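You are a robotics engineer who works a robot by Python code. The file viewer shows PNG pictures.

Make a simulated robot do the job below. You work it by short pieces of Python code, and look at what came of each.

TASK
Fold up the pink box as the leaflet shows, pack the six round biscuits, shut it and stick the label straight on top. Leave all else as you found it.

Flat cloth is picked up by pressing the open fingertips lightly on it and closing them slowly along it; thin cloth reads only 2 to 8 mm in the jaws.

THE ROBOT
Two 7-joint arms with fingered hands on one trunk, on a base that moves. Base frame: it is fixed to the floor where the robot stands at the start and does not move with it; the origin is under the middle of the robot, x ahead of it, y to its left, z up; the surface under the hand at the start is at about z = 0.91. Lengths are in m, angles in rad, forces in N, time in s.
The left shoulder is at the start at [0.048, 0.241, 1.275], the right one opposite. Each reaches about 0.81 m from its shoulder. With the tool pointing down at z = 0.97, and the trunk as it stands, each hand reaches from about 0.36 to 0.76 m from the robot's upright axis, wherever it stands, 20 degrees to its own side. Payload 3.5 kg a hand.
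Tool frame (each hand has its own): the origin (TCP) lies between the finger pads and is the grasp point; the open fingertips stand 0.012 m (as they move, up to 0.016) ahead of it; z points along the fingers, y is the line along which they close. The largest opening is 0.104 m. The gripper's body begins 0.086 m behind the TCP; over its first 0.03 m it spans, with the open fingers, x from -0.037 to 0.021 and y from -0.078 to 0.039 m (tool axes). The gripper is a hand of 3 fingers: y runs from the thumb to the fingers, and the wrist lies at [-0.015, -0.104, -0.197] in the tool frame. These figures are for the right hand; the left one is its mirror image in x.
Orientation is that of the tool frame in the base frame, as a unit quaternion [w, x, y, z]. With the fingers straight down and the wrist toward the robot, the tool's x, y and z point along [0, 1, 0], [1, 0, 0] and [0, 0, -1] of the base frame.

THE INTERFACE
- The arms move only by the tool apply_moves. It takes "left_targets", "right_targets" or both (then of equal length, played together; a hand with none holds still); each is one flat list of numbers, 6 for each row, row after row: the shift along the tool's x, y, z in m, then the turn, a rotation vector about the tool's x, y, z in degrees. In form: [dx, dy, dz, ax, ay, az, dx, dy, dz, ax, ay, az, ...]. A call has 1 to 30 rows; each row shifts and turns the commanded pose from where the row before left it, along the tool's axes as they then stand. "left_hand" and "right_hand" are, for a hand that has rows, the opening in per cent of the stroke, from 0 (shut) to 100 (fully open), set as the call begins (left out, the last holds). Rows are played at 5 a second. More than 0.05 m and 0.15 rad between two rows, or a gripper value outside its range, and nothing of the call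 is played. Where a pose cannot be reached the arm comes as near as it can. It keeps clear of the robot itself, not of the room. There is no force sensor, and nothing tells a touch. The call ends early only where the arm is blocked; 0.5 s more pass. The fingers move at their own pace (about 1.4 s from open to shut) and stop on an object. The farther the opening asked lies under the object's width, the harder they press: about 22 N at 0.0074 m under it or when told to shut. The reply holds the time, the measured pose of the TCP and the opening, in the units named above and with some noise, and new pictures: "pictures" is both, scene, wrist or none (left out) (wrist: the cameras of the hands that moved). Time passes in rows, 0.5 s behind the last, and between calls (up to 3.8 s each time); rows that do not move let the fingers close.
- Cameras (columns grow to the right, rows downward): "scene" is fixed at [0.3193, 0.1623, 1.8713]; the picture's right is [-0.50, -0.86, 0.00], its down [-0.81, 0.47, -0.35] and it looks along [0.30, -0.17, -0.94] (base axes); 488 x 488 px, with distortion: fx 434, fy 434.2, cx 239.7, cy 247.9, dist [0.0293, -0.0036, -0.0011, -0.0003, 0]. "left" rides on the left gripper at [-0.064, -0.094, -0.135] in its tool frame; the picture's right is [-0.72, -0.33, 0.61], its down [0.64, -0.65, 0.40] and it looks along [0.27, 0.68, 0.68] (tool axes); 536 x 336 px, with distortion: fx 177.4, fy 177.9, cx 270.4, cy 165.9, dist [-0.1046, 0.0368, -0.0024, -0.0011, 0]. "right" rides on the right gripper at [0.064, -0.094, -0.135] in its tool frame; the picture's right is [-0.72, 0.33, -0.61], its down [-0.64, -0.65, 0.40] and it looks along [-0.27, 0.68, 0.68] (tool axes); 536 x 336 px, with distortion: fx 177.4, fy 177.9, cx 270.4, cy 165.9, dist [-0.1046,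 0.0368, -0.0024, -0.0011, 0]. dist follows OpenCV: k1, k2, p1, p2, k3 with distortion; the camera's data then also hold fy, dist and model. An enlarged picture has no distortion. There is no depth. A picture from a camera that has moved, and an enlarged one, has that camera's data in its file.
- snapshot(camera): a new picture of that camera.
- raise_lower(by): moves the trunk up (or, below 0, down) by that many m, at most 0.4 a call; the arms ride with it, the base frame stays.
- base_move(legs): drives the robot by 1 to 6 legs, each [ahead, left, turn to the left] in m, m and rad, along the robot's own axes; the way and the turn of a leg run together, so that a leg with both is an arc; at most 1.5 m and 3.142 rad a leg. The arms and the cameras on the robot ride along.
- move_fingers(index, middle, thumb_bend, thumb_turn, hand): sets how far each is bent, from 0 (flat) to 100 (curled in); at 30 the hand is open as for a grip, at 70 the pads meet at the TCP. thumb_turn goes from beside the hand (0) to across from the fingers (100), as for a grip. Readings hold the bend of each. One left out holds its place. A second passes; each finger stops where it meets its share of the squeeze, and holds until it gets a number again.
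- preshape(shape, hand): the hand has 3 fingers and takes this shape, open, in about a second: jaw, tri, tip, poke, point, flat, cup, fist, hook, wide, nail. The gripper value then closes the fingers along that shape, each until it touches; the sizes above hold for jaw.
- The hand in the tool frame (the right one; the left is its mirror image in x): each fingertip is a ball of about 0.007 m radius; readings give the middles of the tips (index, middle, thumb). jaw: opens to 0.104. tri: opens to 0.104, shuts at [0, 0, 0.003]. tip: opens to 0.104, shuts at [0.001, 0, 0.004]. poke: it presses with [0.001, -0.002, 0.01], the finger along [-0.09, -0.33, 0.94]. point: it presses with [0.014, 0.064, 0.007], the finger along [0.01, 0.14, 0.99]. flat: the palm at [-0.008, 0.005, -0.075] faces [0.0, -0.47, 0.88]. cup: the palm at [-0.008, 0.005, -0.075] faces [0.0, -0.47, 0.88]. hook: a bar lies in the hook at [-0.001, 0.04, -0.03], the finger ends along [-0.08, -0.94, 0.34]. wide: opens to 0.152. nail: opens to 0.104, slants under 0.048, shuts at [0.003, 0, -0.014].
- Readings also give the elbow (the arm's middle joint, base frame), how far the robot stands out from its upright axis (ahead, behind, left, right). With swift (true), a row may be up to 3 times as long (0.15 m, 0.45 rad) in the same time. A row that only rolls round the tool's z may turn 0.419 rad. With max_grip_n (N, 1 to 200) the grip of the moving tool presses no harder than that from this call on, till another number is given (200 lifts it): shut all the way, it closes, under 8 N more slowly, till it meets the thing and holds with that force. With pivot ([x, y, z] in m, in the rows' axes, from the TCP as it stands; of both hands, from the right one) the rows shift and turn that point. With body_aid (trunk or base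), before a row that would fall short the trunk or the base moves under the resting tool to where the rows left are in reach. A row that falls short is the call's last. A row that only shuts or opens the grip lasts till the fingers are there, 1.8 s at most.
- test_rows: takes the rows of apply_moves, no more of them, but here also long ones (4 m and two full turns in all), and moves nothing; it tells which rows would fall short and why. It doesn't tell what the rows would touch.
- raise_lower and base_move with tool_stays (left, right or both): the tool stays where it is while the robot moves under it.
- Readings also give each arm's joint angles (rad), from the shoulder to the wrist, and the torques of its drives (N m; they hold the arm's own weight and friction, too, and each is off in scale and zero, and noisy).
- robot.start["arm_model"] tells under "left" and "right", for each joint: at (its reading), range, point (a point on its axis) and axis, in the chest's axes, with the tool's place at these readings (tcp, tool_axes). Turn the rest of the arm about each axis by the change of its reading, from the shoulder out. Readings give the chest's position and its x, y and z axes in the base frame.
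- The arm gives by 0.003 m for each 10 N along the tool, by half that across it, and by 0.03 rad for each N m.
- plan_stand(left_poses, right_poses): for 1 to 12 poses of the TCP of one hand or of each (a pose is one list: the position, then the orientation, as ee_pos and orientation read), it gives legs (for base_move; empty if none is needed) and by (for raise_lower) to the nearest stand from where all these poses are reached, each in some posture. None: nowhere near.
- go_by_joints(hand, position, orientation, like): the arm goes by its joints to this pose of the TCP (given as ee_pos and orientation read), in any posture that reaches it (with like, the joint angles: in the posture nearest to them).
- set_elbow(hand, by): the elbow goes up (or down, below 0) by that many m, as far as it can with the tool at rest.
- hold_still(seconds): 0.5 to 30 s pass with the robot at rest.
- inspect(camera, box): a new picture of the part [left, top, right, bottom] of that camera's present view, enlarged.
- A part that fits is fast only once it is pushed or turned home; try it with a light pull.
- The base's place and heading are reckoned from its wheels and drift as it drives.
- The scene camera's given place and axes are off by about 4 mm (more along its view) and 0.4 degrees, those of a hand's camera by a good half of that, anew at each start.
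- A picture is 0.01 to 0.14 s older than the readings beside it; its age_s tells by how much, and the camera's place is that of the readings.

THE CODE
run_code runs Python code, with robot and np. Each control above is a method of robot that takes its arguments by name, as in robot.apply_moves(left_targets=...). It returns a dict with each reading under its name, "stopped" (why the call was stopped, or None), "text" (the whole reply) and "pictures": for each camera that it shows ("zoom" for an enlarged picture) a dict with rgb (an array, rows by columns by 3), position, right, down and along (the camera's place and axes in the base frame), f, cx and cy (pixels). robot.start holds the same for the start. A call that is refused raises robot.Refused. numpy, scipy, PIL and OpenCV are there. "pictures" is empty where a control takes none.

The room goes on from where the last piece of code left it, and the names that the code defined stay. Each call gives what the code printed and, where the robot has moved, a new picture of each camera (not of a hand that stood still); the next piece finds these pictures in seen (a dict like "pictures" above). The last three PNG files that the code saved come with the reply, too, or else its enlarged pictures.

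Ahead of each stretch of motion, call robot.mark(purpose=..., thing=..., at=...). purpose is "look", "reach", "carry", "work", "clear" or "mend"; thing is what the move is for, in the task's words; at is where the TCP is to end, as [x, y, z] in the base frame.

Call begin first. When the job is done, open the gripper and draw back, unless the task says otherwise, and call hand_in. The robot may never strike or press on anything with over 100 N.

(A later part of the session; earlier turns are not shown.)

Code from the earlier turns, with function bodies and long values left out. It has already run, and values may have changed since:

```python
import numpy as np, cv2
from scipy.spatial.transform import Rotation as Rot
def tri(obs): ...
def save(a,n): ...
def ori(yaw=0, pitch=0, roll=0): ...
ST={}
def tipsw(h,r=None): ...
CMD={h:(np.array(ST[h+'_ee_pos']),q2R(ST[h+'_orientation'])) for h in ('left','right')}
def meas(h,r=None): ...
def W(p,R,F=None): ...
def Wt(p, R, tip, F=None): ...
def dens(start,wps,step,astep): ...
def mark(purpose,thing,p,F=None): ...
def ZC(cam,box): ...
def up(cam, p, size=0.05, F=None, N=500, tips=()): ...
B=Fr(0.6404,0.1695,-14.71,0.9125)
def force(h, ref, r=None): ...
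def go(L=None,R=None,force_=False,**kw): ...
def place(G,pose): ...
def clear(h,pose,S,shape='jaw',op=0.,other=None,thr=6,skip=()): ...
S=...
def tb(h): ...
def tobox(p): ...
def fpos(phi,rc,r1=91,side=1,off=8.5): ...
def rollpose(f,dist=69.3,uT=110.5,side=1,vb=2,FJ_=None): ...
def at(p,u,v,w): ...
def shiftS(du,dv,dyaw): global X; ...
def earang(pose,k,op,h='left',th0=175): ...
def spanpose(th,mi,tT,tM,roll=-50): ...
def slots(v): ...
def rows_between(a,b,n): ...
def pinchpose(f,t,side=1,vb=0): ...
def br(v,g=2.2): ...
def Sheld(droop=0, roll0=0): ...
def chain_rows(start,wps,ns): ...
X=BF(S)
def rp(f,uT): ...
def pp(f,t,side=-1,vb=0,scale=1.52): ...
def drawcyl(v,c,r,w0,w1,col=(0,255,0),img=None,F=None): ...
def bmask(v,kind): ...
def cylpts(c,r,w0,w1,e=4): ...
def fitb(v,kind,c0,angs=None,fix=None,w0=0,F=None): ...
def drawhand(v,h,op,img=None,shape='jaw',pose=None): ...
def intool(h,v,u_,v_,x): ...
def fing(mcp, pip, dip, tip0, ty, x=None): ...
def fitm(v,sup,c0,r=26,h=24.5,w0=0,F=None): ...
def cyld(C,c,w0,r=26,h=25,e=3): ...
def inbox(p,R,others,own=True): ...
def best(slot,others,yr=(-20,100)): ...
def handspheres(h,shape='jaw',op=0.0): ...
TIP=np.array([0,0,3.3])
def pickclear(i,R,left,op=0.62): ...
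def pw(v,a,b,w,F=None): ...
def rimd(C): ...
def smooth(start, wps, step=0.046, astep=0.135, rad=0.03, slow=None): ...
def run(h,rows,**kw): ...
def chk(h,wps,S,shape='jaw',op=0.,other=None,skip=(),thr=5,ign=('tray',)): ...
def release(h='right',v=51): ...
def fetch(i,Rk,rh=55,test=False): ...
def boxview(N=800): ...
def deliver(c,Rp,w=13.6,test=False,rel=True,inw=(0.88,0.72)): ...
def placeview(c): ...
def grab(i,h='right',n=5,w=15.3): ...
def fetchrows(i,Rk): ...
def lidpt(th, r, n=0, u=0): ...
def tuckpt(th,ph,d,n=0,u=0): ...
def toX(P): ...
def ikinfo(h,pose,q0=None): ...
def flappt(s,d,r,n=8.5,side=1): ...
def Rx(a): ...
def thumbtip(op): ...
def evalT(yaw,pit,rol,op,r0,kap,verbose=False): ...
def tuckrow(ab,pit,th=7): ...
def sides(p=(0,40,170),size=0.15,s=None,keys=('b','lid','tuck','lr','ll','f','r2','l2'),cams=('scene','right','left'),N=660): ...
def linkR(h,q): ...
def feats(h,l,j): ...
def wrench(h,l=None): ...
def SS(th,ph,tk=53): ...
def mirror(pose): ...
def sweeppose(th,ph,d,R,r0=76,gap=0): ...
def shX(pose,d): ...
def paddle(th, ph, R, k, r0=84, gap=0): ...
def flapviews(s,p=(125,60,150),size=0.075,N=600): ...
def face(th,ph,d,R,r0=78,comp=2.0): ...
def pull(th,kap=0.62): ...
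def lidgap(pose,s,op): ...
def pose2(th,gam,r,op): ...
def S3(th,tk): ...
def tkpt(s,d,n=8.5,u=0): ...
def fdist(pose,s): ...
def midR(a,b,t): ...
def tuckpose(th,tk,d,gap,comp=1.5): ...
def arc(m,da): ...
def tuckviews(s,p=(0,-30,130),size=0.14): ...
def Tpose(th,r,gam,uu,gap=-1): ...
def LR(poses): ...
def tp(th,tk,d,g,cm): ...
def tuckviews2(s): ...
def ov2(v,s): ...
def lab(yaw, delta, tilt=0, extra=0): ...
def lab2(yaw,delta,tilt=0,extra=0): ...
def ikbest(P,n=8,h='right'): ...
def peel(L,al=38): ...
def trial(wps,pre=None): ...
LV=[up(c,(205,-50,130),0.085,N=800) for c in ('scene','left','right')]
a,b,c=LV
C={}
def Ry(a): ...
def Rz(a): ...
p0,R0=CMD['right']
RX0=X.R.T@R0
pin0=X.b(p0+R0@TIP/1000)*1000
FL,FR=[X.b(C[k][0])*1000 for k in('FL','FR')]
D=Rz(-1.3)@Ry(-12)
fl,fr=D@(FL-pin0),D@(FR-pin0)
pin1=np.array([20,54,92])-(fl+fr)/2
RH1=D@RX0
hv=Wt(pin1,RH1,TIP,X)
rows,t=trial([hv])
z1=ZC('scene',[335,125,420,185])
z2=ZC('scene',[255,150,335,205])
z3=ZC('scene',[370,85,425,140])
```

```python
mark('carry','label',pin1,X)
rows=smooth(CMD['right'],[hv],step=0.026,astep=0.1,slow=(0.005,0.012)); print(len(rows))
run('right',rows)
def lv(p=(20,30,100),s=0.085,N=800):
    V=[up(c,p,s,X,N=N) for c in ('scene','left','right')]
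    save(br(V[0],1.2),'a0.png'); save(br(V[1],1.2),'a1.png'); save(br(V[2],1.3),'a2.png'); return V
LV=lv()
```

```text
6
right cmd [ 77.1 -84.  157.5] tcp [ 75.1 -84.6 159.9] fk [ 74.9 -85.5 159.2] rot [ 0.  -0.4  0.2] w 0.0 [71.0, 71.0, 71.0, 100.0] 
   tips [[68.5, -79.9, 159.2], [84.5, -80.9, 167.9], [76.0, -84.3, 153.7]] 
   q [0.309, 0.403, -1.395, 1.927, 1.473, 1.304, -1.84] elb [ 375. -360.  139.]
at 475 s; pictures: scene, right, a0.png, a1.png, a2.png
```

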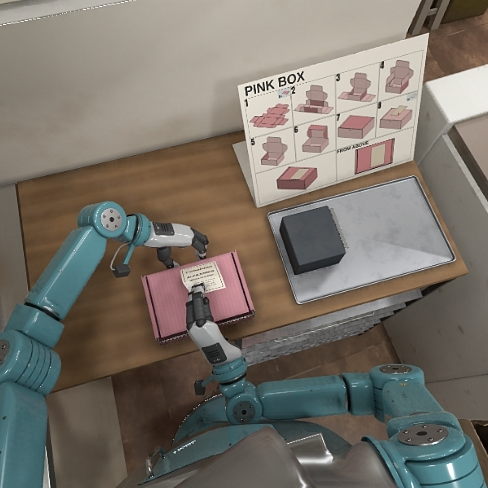

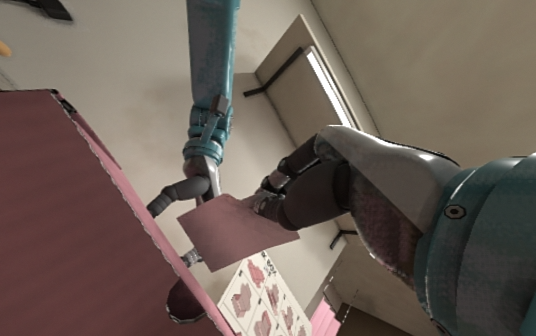

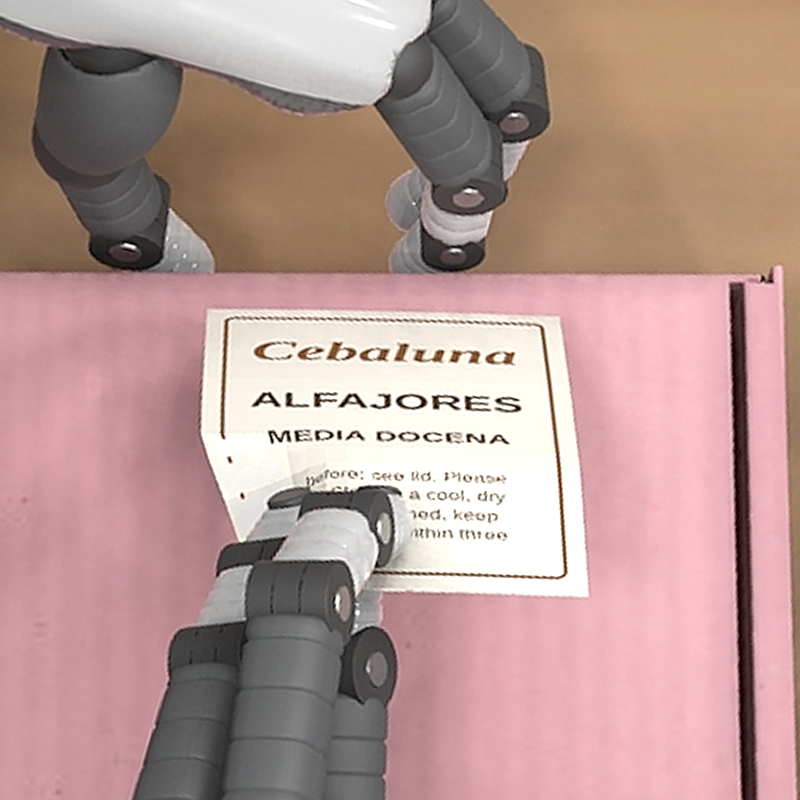

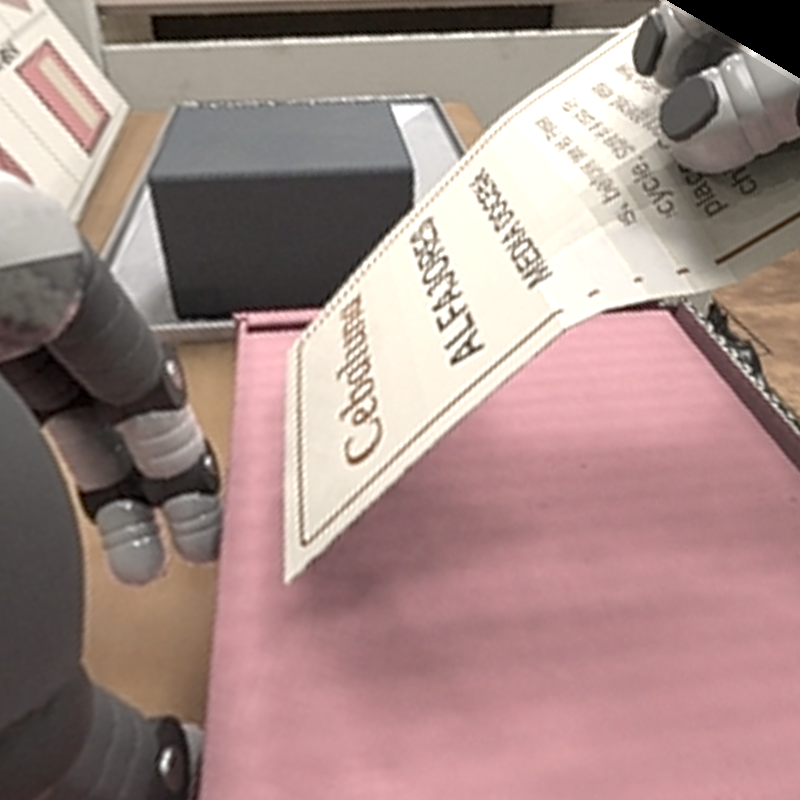

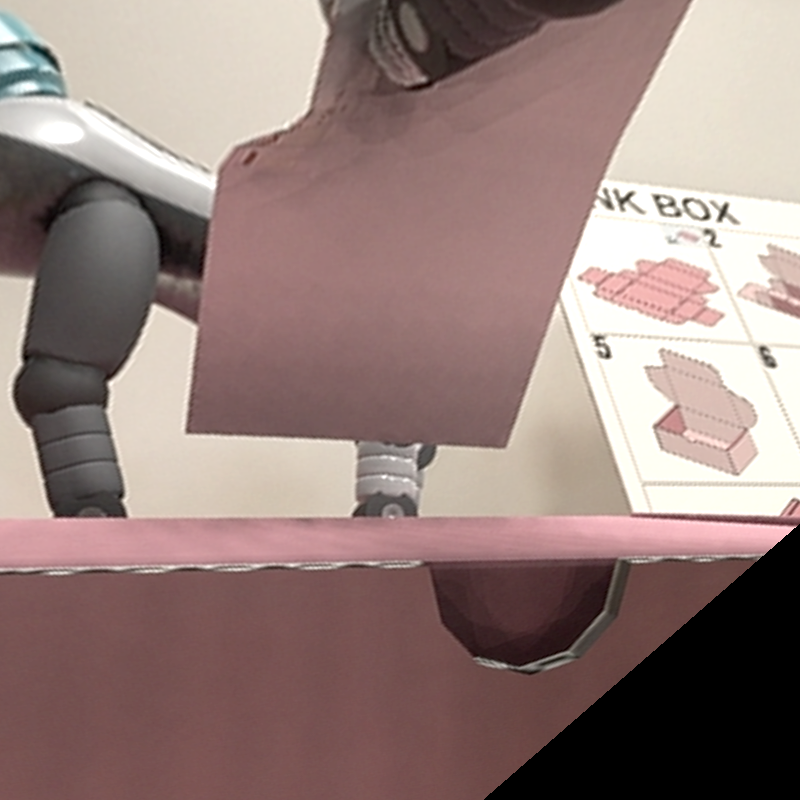

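```python
a,b,c=LV
C={}
C['FL']=tri([(a,207,309),(b,287,583),(c,187,433)])
C['FR']=tri([(a,561,316),(b,287,352),(c,508,447)])
C['boxBR']=tri([(a,781,266),(b,234,314)])
for k,(P,r) in C.items(): print(k,np.round(X.b(P)*1000,1),r)
print('back edge',pw(a,10,275,76,X),pw(a,300,273,76,X),pw(a,700,275,76,X))
print('back edge L',pw(b,198,790,76,X),pw(b,221,520,76,X),pw(b,234,350,76,X))
print('right',pw(a,783,300,76,X),pw(a,797,760,76,X))
print('NR',pw(a,590,598,165,X))
v=up('scene',(0,0,76),0.125,X,N=1000); save(br(v,1.1),'a0.png'); v0=v
```

```text
FL [-21.6  53.7  93.7] [0.0011, 0.0011, 0.0004]
FR [54.9 53.1 91.5] [0.0013, 0.0012, 0.0002]
boxBR [104.3  70.6  75.2] [0.0015, 0.0015]
back edge [-66.   66.5  76. ] [-2. 67. 76.] [86.2 66.6 76. ]
back edge L [-45.3  70.3  76. ] [13.4 70.4 76. ] [82.6 70.9 76. ]
right [104.3  60.8  76. ] [104.5 -42.7  76. ]
NR [ 56.7 -30.9 165. ]
at 475 s; pictures: a0.png
```

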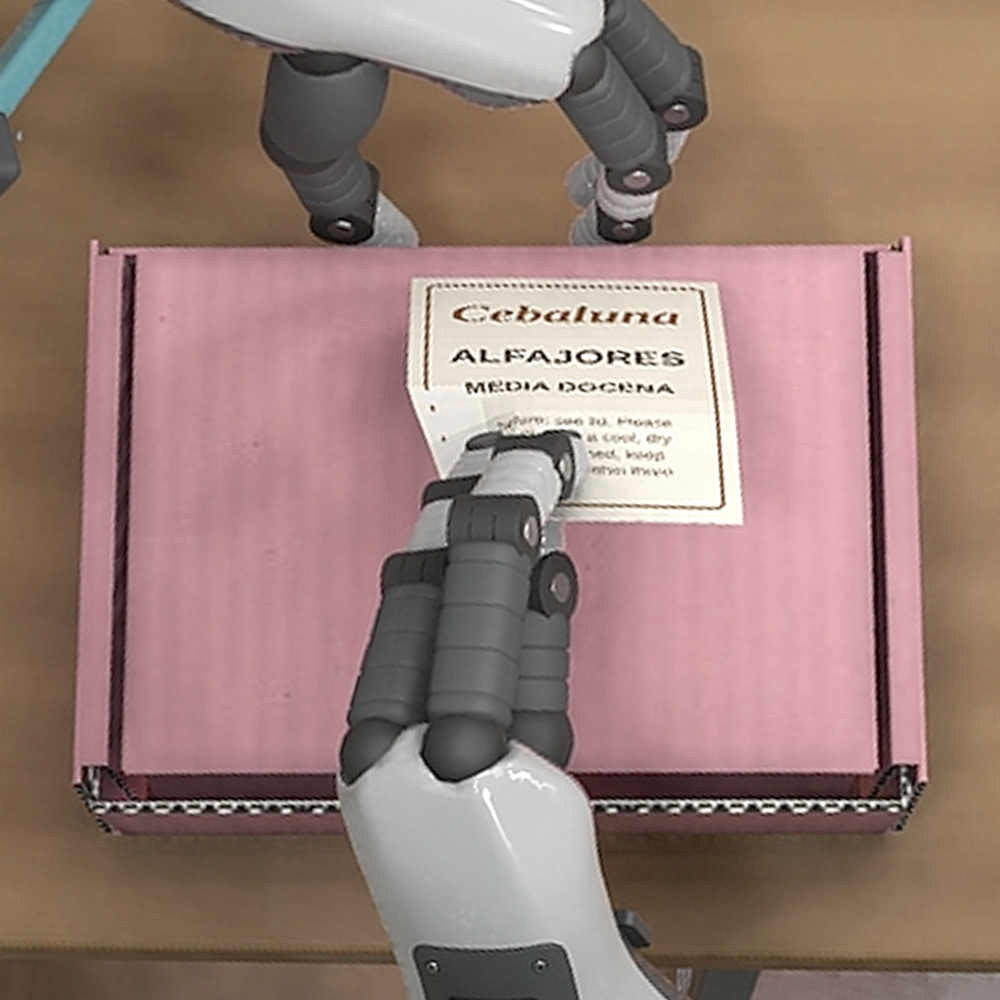

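```python
print([pw(v0,*q,76,X) for q in [(90,270),(74,770),(912,270),(927,770),(300,247),(800,250)]],[pw(v0,*q,73.5,X) for q in [(200,773),(800,773)]])
print('kink',np.round(X.b(tri([(a,203,432),(b,566,326),(c,222,160)])[0])*1000,1))
FL,FR=[X.b(C[k][0])*1000 for k in('FL','FR')]
p0,R0=CMD['right']; RX0=X.R.T@R0; pin0=X.b(p0+R0@TIP/1000)*1000
pm,Rm=meas('right'); pinm=X.b(pm+Rm@TIP/1000)*1000; print(pin0,pinm)
D=Rz(0.4)@Ry(-1.5)
fl,fr=D@(FL-pinm),D@(FR-pinm); print(fl,fr)
pin2=np.array([20,56.5,78])-(fl+fr)/2-(pinm-pin0); RH2=D@RX0; print(pin2)
mark('carry','label',pin2,X)
rows=smooth(CMD['right'],[Wt(pin2,RH2,TIP,X)],step=0.006); run('right',rows)
LV=lv((20,35,90),0.07)
```

```text
[array([-104.6,   61.5,   76. ]), array([-104.7,  -68.2,   76. ]), array([104.6,  59.9,  76. ]), array([104.4, -69.1,  76. ]), array([-51. ,  67.3,  76. ]), array([76.3, 65.5, 76. ])] [array([-73.9, -68.6,  73.5]), array([ 73.5, -69.2,  73.5])]
kink [-20.3  11.  141.2]
[  7.8487 -15.9455 156.8324] [  5.8327 -16.4844 159.2417]
[-26.2217  70.0181 -66.2746] [ 50.3759  69.9263 -66.4781]
[  9.9389 -12.9332 141.967 ]
right cmd [ 79.2 -81.  142.6] tcp [ 78.4 -81.7 145.5] fk [ 78.9 -82.3 145. ] rot [ 0.1 -0.2  0.4] w 0.0 [71.0, 71.0, 71.0, 100.0] 
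   tips [[71.7, -77.1, 144.6], [87.5, -77.9, 153.7], [79.4, -81.4, 139.3]] 
   q [0.328, 0.419, -1.417, 1.88, 1.471, 1.309, -1.798] elb [ 377. -355.  139.]
at 476 s; pictures: scene, right, a0.png, a1.png, a2.png
```

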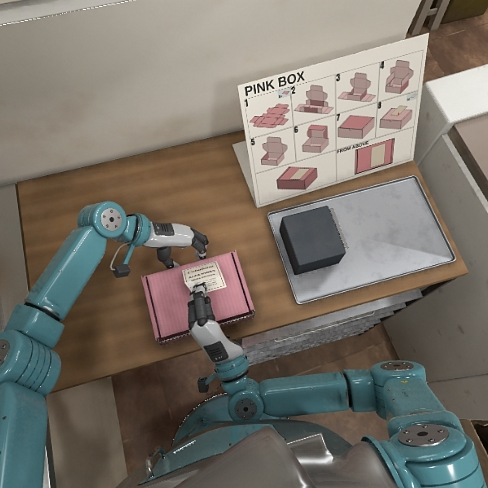

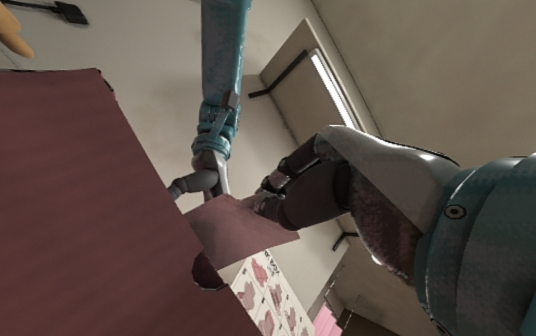

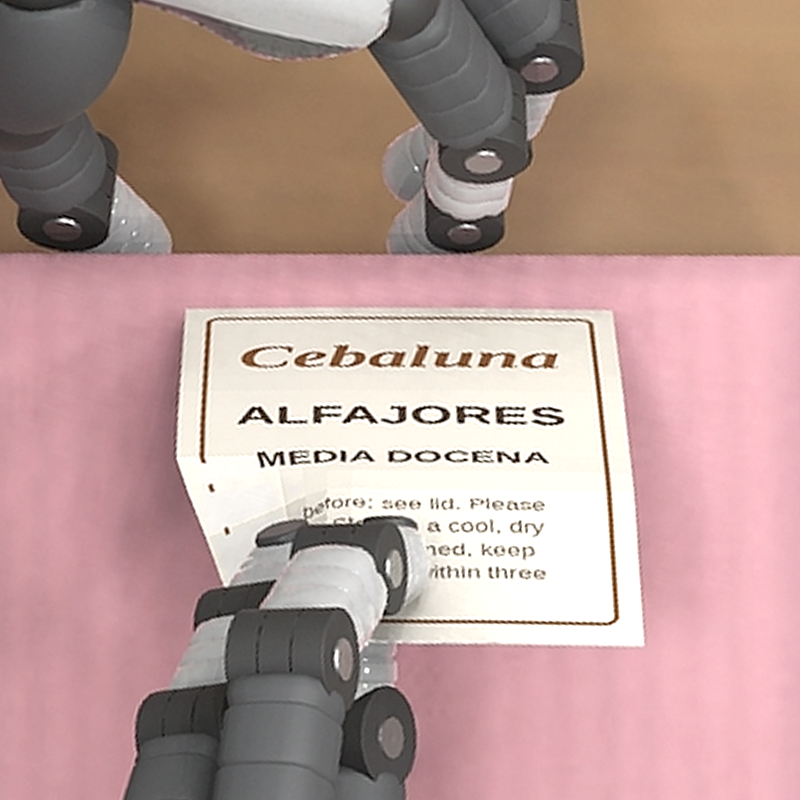

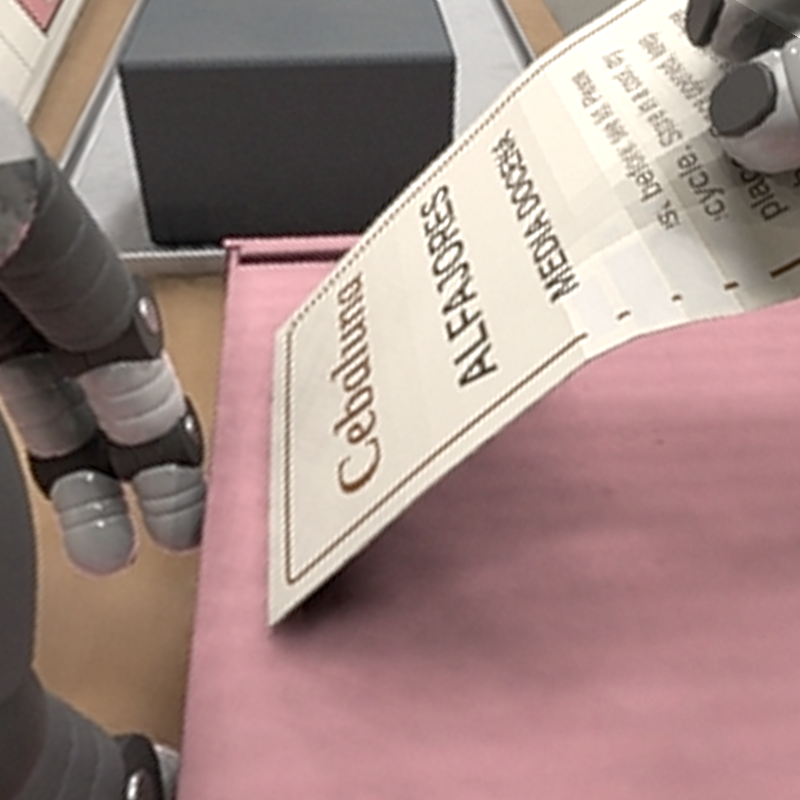

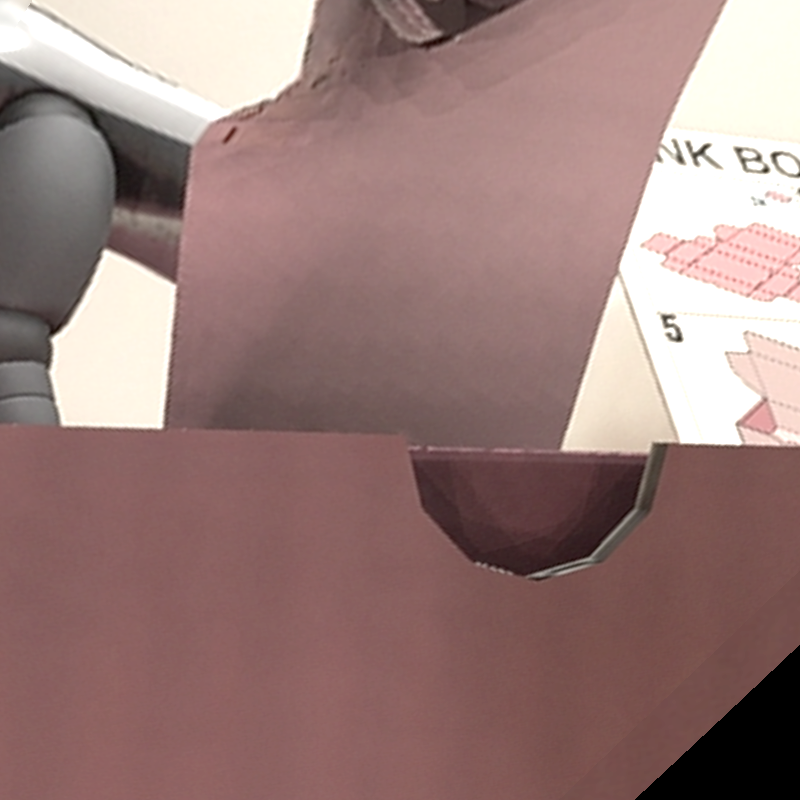

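```python
a,b,c=LV
C={}
C['FL']=tri([(a,185,308),(b,270,628)])
C['FR']=tri([(a,612,310),(b,274,336)])
for k,(P,r) in C.items(): print(k,np.round(X.b(P)*1000,1),r)
print('scene only',pw(a,185,308,78.5,X),pw(a,612,310,78.5,X),'back',pw(a,185,254,76,X),pw(a,612,255,76,X))
pm,Rm=meas('right'); pinm=X.b(pm+Rm@TIP/1000)*1000; print(pinm)
# clearances of the right hand on the way down, same orientation
for th in (35,28,22,16,12,9):
    p=np.array([11.5,56-97.5*np.cos(np.radians(th)),76+97.5*np.sin(np.radians(th))-2.5])
    for ex in (0,8):
        R=Rx(-ex)@RH2
        w_=Wt(p,R,TIP,X); rows,t=trial([w_])
        print(th,ex,np.round(p),t[:60],clear('right',w_,S,'jaw',0.,thr=8))
```

```text
FL [-18.1  57.1  78. ] [0.001, 0.001]
FR [58.1 57.3 77.5] [0.0013, 0.0013]
scene only [-18.3  55.9  78.5] [57.8 55.5 78.5] back [-18.6  67.   76. ] [58.  66.8 76. ]
[  9.1277 -13.6112 144.8578]
35 0 [ 12. -24. 129.] every row is in reach []
35 8 [ 12. -24. 129.] every row is in reach []
28 0 [ 12. -30. 119.] every row is in reach []
28 8 [ 12. -30. 119.] every row is in reach []
22 0 [ 12. -34. 110.] every row is in reach []
22 8 [ 12. -34. 110.] every row is in reach []
16 0 [ 12. -38. 100.] every row is in reach ['thumb-f 1', 'thumb-lid 3', 'thumb-tuck 4']
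16 8 [ 12. -38. 100.] every row is in reach ['thumb-f 7', 'thumb-lid 7']
12 0 [ 12. -39.  94.] every row is in reach ['thumb-f -5', 'thumb-lid -4', 'thumb-tuck -1']
12 8 [ 12. -39.  94.] every row is in reach ['thumb-f 0', 'thumb-lid -0', 'thumb-tuck 3']
9 0 [ 12. -40.  89.] every row is in reach ['thumb-f -10', 'thumb-lid -9', 'thumb-tuck -6']
9 8 [ 12. -40.  89.] every row is in reach ['thumb-f -4', 'thumb-lid -5', 'thumb-tuck -2']
at 476 s; pictures: scene
```

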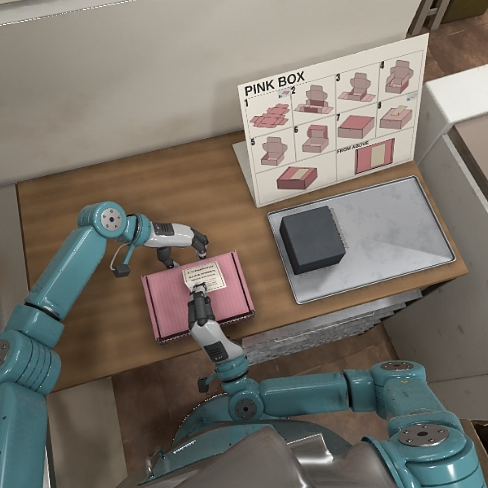

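```python
off=pinm-pin2; print(off)
def arcp(th,L=97.3,u=9.3): return np.array([u,57.2-L*np.cos(np.radians(th)),75.8+L*np.sin(np.radians(th))])-off
wps=[Wt(arcp(th),RH2,TIP,X) for th in (43.5,38,32,26,21)]
print([np.round(arcp(th),1) for th in (43.5,21)])
mark('carry','label',arcp(21),X)
rows=wps[:1]+smooth(wps[0],wps[1:],step=0.008,rad=0.004); print(len(rows))
run('right',rows)
LV=lv((20,15,88),0.075)
```

```text
[-0.8112 -0.678   2.8908]
[array([ 10.1, -12.7, 139.9]), array([ 10.1, -33. , 107.8])]
6
right cmd [  79.7 -101.   108.4] tcp [  79.3 -101.3  110.7] fk [  80.1 -101.2  110.6] rot [ 0.1 -0.2  0.4] w 0.0005 [71.0, 71.0, 69.0, 100.0] 
   tips [[72.6, -96.7, 109.8], [88.5, -97.5, 118.9], [80.3, -101.0, 104.5]] 
   q [0.278, 0.403, -1.449, 1.772, 1.388, 1.363, -1.702] elb [ 373. -369.  133.]
at 477 s; pictures: scene, right, a0.png, a1.png, a2.png
```

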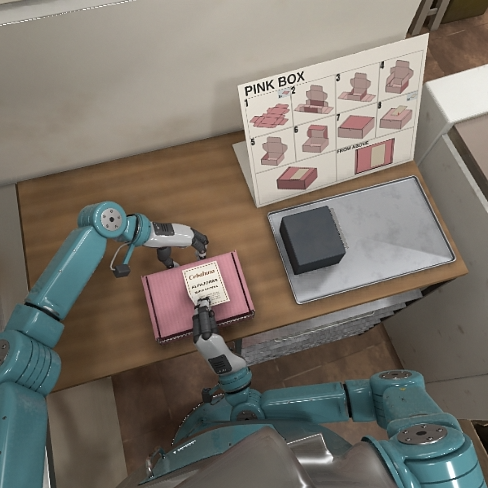

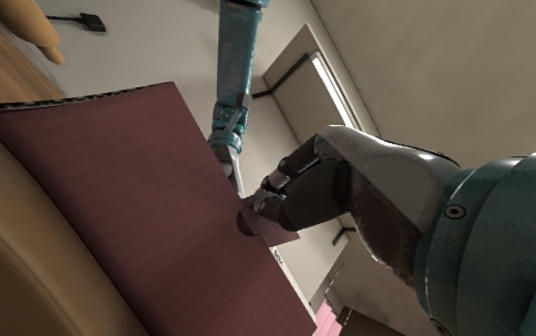

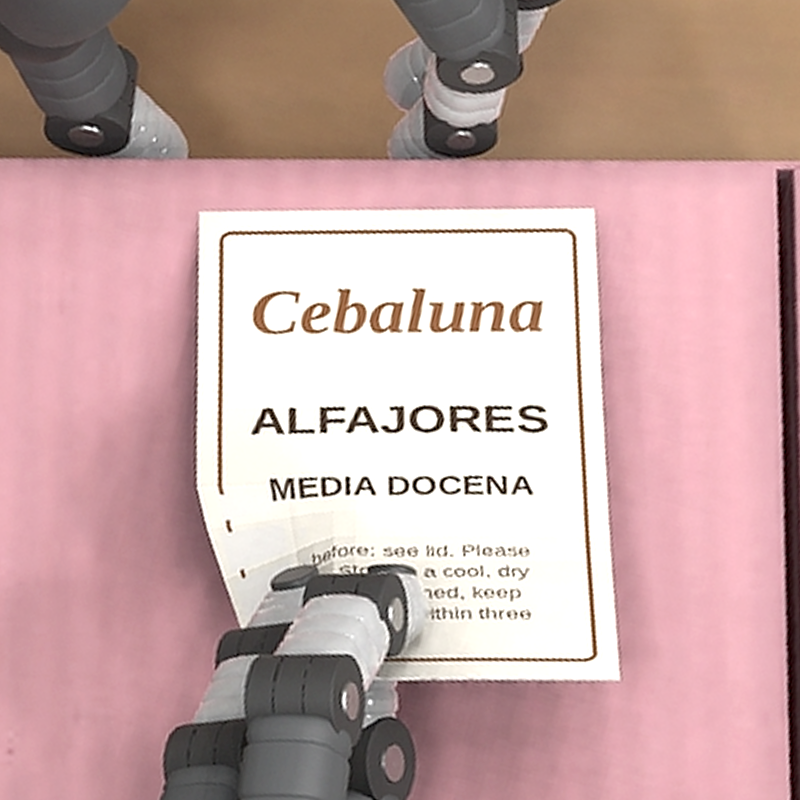

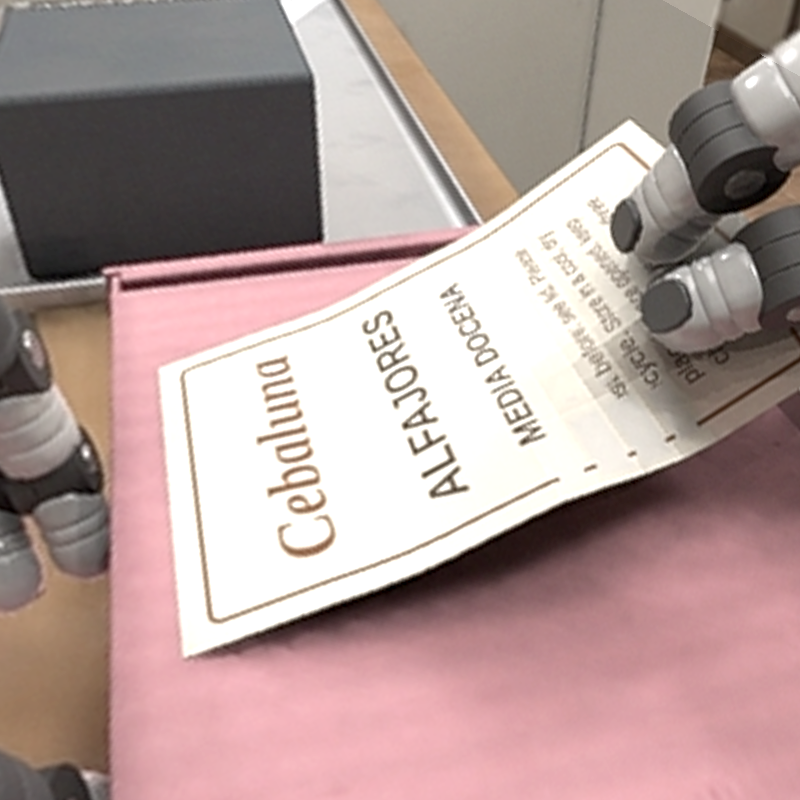

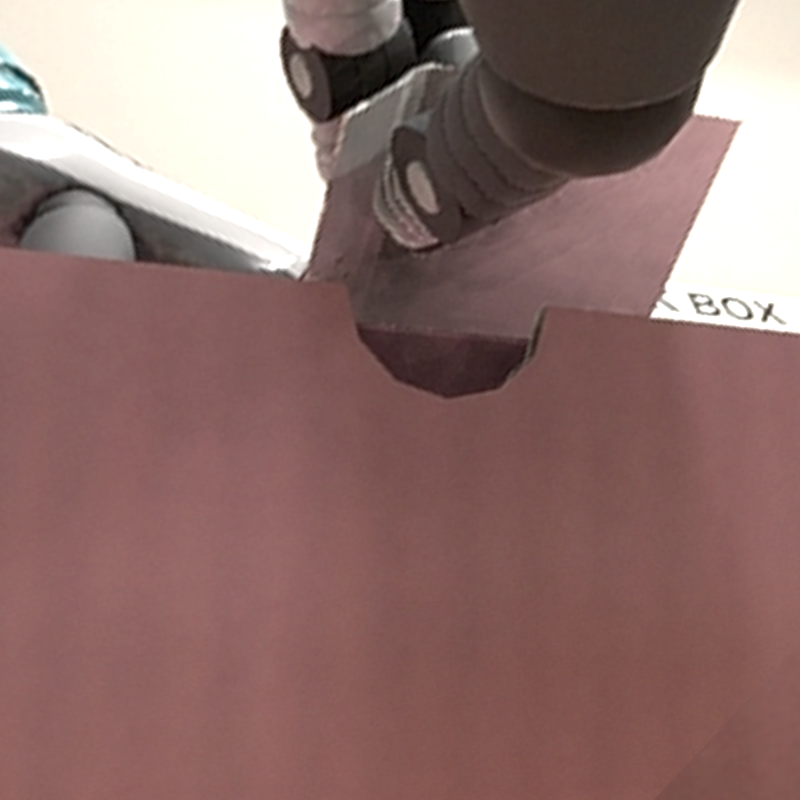

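```python
a,b,c=LV
C={}
C['FL']=tri([(a,199,210),(b,184,657)])
C['FR']=tri([(a,594,208),(b,158,367)])
C['NR']=tri([(a,621,681),(b,631,120),(c,740,122)])
C['kink']=tri([(a,196,484),(b,556,508)])
for k,(P,r) in C.items(): print(k,np.round(X.b(P)*1000,1),r)
print('scene only',pw(a,199,210,76,X),pw(a,594,208,76,X),'back',pw(a,199,159,76,X),pw(a,594,160,76,X))
print(ST['left_fingertips'],tb('left'),ST['left_joint angles'])
print(np.round(X.R.T@CMD['left'][1],3), X.b(CMD['left'][0])*1000, X.b(meas('left')[0])*1000)
```

```text
FL [-18.4  58.1  75.1] [0.0011, 0.0011]
FR [57.6 58.7 75.7] [0.0014, 0.0014]
NR [ 59.  -45.3 120.1] [0.0012, 0.0009, 0.0011]
kink [-17.4  -1.7  92. ] [0.0009, 0.0009]
scene only [-18.6  56.7  76. ] [57.3 57.1 76. ] back [-18.8  67.   76. ] [57.4 66.9 76. ]
[[-0.0058, 0.0266, 0.0039], [0.0101, 0.0273, 0.003], [-0.0003, -0.0283, 0.0029]] [[24.0, 75.4, 57.4], [23.7, 91.1, 54.2], [-30.9, 76.5, 52.1]] [1.133, 0.136, -1.208, 0.857, 1.77, -1.164, -0.925]
[[-0.062  0.992  0.106]
 [ 0.964  0.087 -0.25 ]
 [-0.258  0.087 -0.962]] [-4.3948 81.327  55.1754] [-3.1283 79.825  57.3   ]
at 477 s; pictures: none, as the robot has not moved
```

```python
LT=np.array([[-5.8,26.8,3.7],[10.1,27.3,3.2],[-0.3,-28.3,2.9]])
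for yaw,pit,rol in ((-95,2.2,-13),(-90,2.2,-13),(-98,1.8,-10)):
    R=ori(yaw,pit,rol); T=LT@R.T; print(yaw,np.round(T-T[1],1).tolist())
RLp=ori(-95,2.4,-13); T=LT@RLp.T
mid=(LT[1]+LT[2])/2
pL=np.array([19.5,47.5,83.0])
w1=W(X.b(CMD['left'][0])*1000+[2,5,22],ori(-87,4.5,-15),X)
w2=Wt([16,72,96],ori(-92,3,-14),mid,X); w3=Wt(pL+[0,1,9],RLp,mid,X); w4=Wt(pL+[0,0,0.5],RLp,mid,X)
rowsL=smooth(CMD['left'],[w1,w2,w3,w4],step=0.022,rad=0.012,slow=(0.003,0.005)); print(len(rowsL))
go(L=rowsL,test=True,step=0.05)
oth=place(handspheres('right','jaw',0),CMD['right'])
chk('left',rowsL,S,'jaw',0.39,other=oth,thr=2)
```

```text
-95 [[-2.0, -15.5, 3.1], [0.0, 0.0, 0.0], [-56.3, -5.2, 0.5]]
-90 [[-0.6, -15.6, 3.1], [0.0, 0.0, 0.0], [-55.7, -10.1, 0.5]]
-98 [[-2.8, -15.5, 2.3], [0.0, 0.0, 0.0], [-56.5, -2.3, 0.4]]
6
6 rows: every row is in reach
left fingertips at the last pose, as now bent (base frame): [[0.582, 0.066, 1.0], [0.597, 0.06, 0.997], [0.605, 0.116, 0.997]]
[-3. 83. 66.] ['index-b 1']
[19. 43. 88.] ['middle-lid -1', 'thumb-lid 1']
at 477 s; pictures: scene
```

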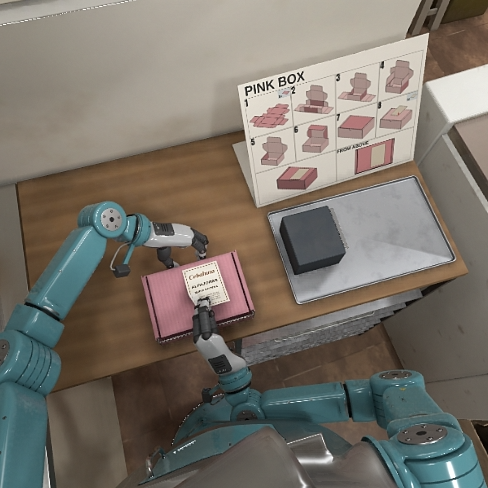

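```python
w1=W(X.b(CMD['left'][0])*1000+[2,8,22],ori(-87,4.5,-15),X)
w2=Wt([16,78,97],ori(-92,3,-14),mid,X); w3=Wt(pL+[0,2,11],RLp,mid,X); w4=Wt(pL+[0,0,1.0],RLp,mid,X)
rowsL=smooth(CMD['left'],[w1,w2,w3,w4],step=0.018,rad=0.012,slow=(0.003,0.005))
for w_ in dens(CMD['left'],rowsL,0.004,0.1)[2:-3]:
    c_=clear('left',w_,S,'jaw',0.39,thr=2.5)
    if c_: print(np.round(X.b(w_[0])*1000),c_)
mark('reach','label',pL,X)
run('left',rowsL); print(tb('left')); refL=dict(ST)
LV=lv((20,25,84),0.075)
```

```text
left cmd [ 88.1 -21.3  88.1] tcp [ 89.1 -22.3  89.5] fk [ 89.8 -22.6  88.7] rot [ 0.  -0.3  0.1] w 0.0398 [55.0, 55.0, 55.0, 100.0] 
   tips [[115.3, -30.6, 88.3], [117.2, -15.0, 85.6], [60.9, -21.4, 85.4]] 
   q [1.169, 0.133, -1.237, 1.049, 1.712, -1.239, -0.838] elb [-211. -157.  293.]
[[46.5, 33.6, 88.3], [48.6, 49.1, 85.6], [-7.7, 43.8, 85.4]]
at 479 s; pictures: scene, left, a0.png, a1.png, a2.png
```

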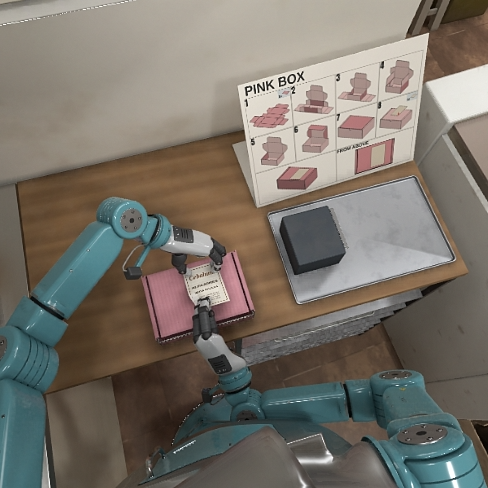

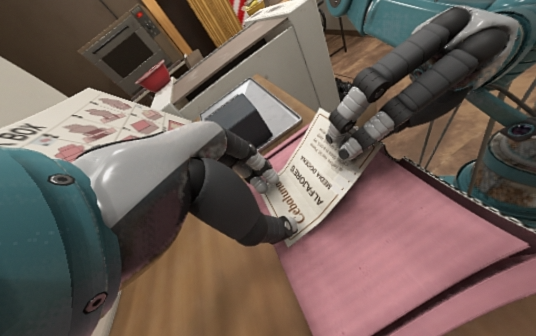

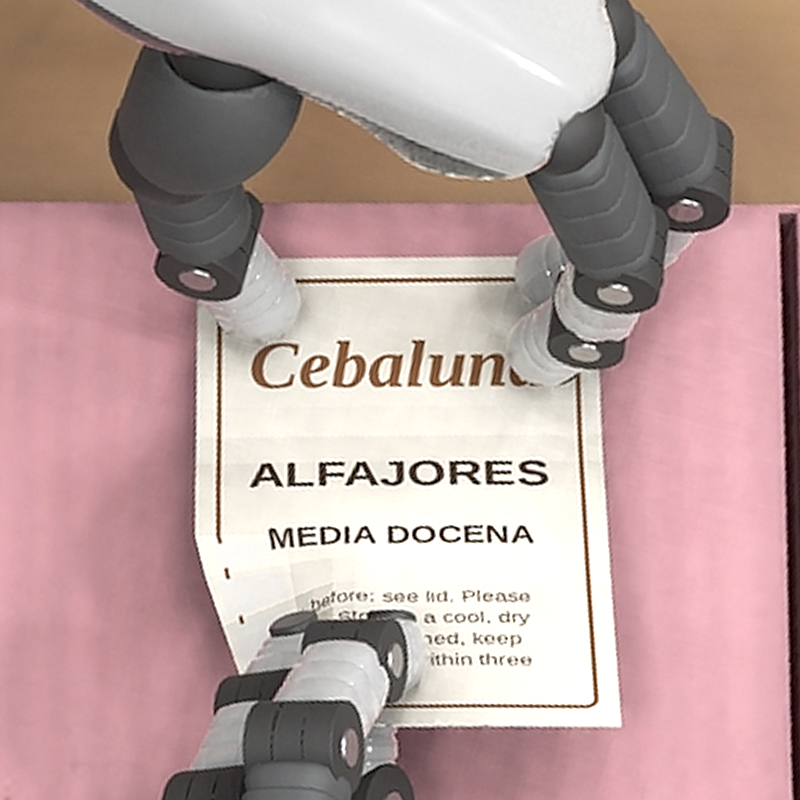

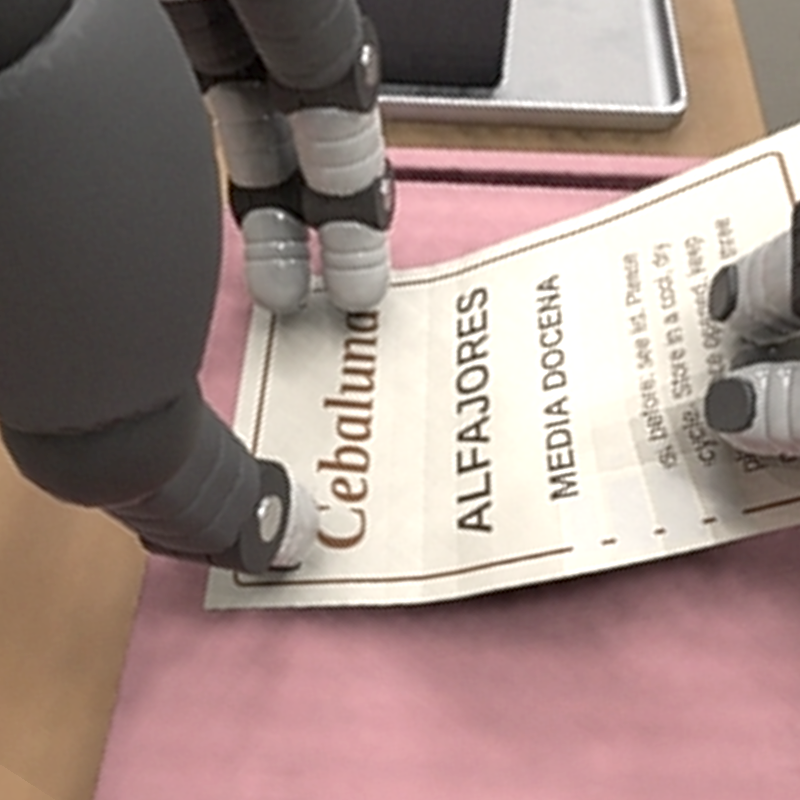

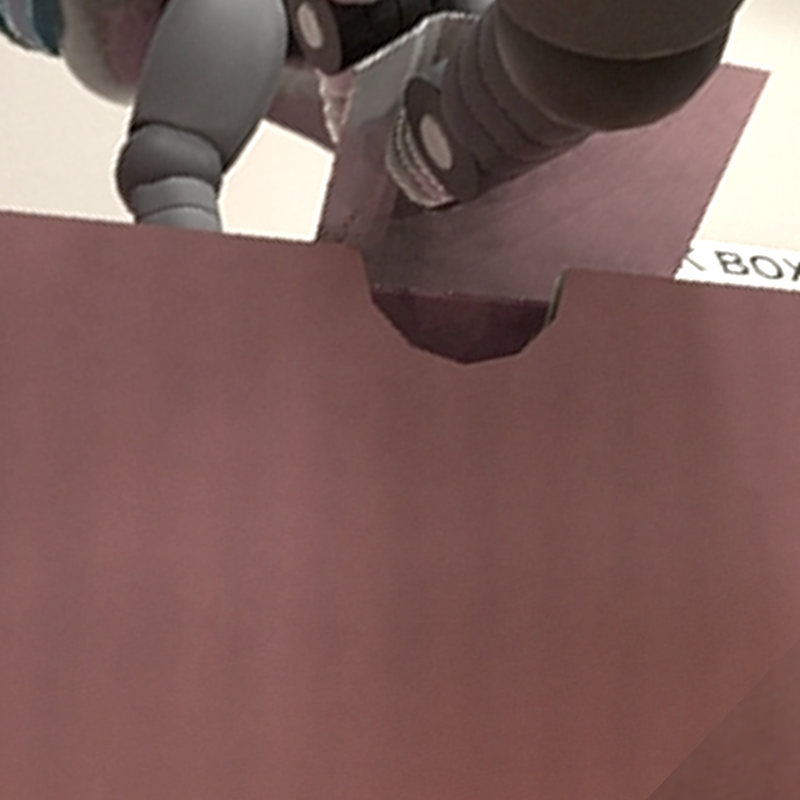

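```python
mark('work','label',pL,X)
w5=Wt(pL+[0,0,-1.0],RLp,mid,X); w6=Wt(pL+[0,0,-2.8],RLp,mid,X)
run('left',[w5,w6]); print(tb('left'),force('left',refL))
LV=lv((20,25,84),0.075)
```

```text
left cmd [ 88.1 -21.3  84.3] tcp [ 88.4 -20.3  86.9] fk [ 89.9 -21.4  87.3] rot [ 0.  -0.2  0.2] w 0.0408 [55.0, 55.0, 55.0, 100.0] 
   tips [[114.6, -28.6, 85.6], [116.4, -13.0, 82.9], [61.0, -20.1, 83.3]] 
   q [1.169, 0.126, -1.236, 1.033, 1.712, -1.241, -0.846] elb [-210. -158.  291.]
[[45.8, 35.6, 85.6], [47.9, 51.2, 82.9], [-7.6, 45.0, 83.3]] [-0.5 -0.6  5. ]
at 480 s; pictures: scene, a0.png, a1.png, a2.png
```

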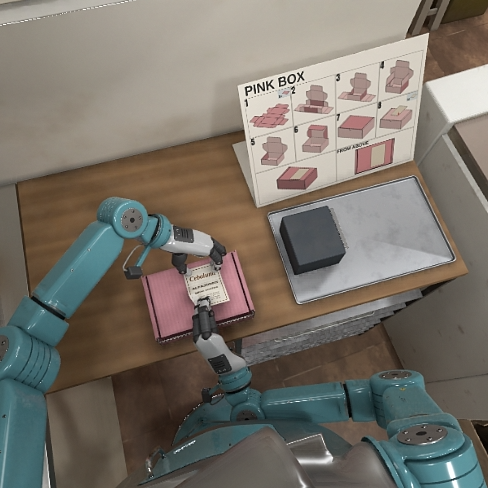

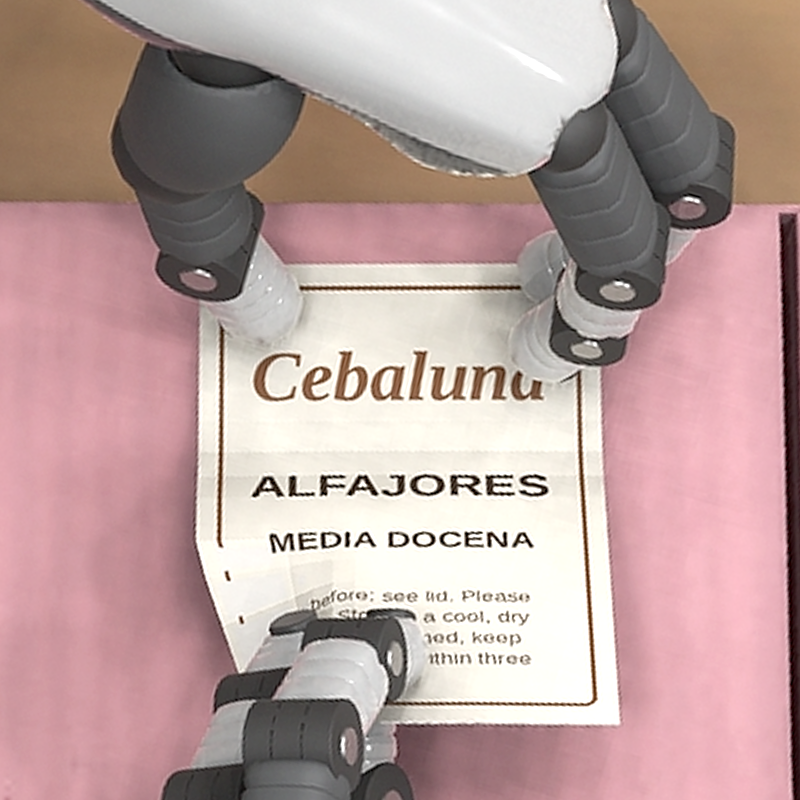

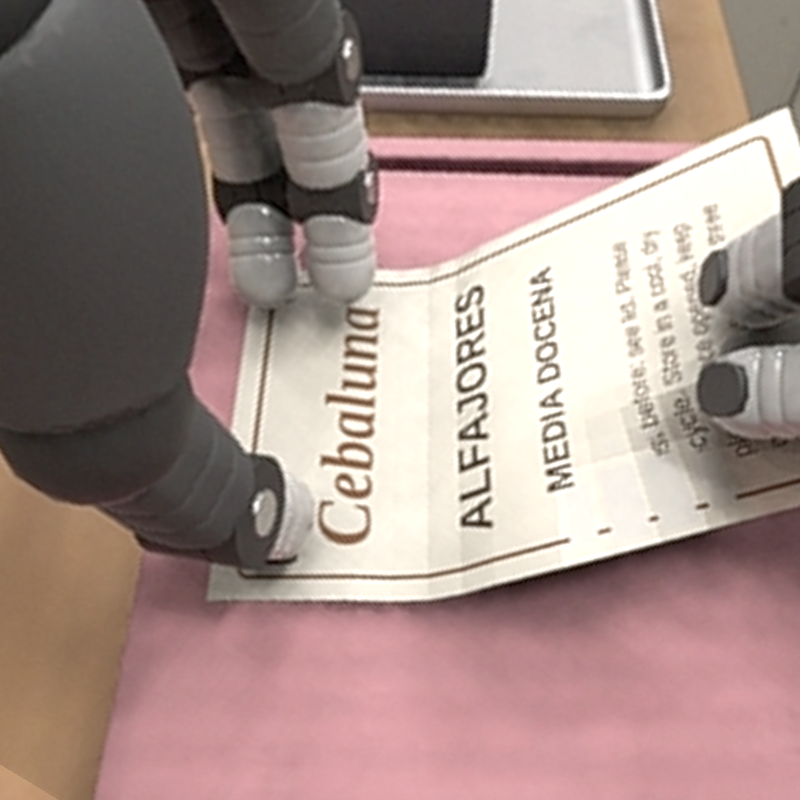

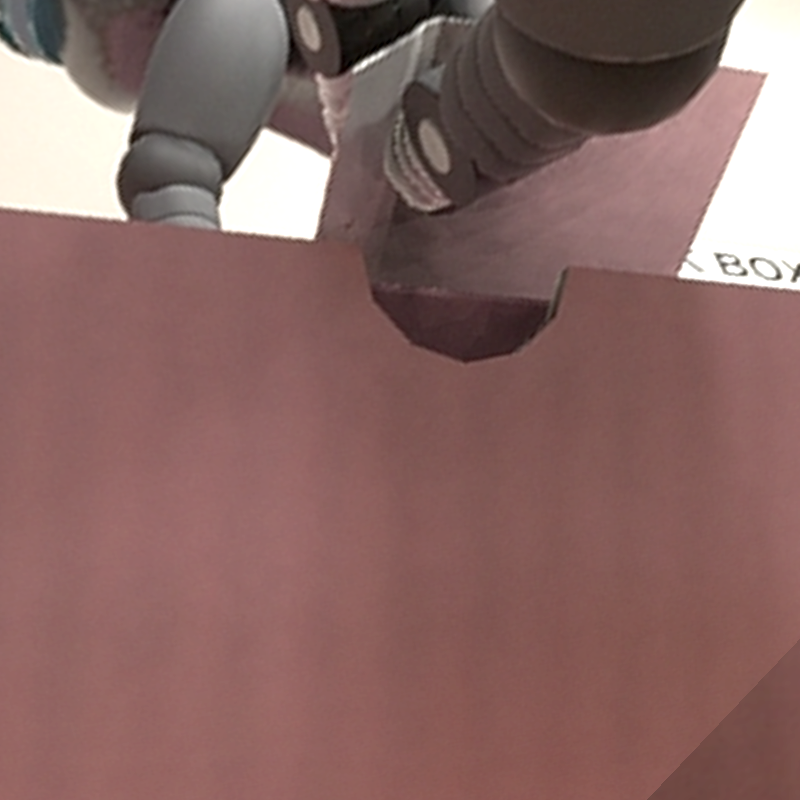

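```python
pA=arcp(21); wps=[Wt(pA+[0,0,0],RH2,TIP,X),Wt(pA+[0,-4,0],RH2,TIP,X),Wt(pA+[0,-12,-1],RH2,TIP,X),Wt(pA+[0,-24,-2],RH2,TIP,X),Wt(pA+[0,-36,-3],RH2,TIP,X),Wt(pA+[0,-46,-3],RH2,TIP,X)]
chk('right',wps,S,'jaw',0.12,thr=4)
mark('clear','label',pA+[0,-46,-3],X)
run('right',wps,rh=12); print(tb('right'),force('left',refL))
LV=lv((20,-5,84),0.095)
```

```text
[ 10. -36. 108.] ['thumb-f 4']
right cmd [  80.5 -147.   105.4] tcp [  81.1 -148.6  107. ] fk [  80.1 -148.2  109. ] rot [ 0.  -0.1  0.4] w 0.0134 [65.0, 66.0, 65.0, 100.0] 
   tips [[71.1, -141.5, 115.7], [87.5, -141.4, 122.4], [87.2, -148.5, 94.3]] 
   q [0.201, 0.422, -1.508, 1.822, 1.309, 1.428, -1.742] elb [ 380. -395.  130.]
[[0.4, -76.5, 115.7], [16.8, -76.7, 122.4], [16.3, -83.8, 94.3]] [0.6 1.  3.9]
at 482 s; pictures: scene, right, a0.png, a1.png, a2.png
```

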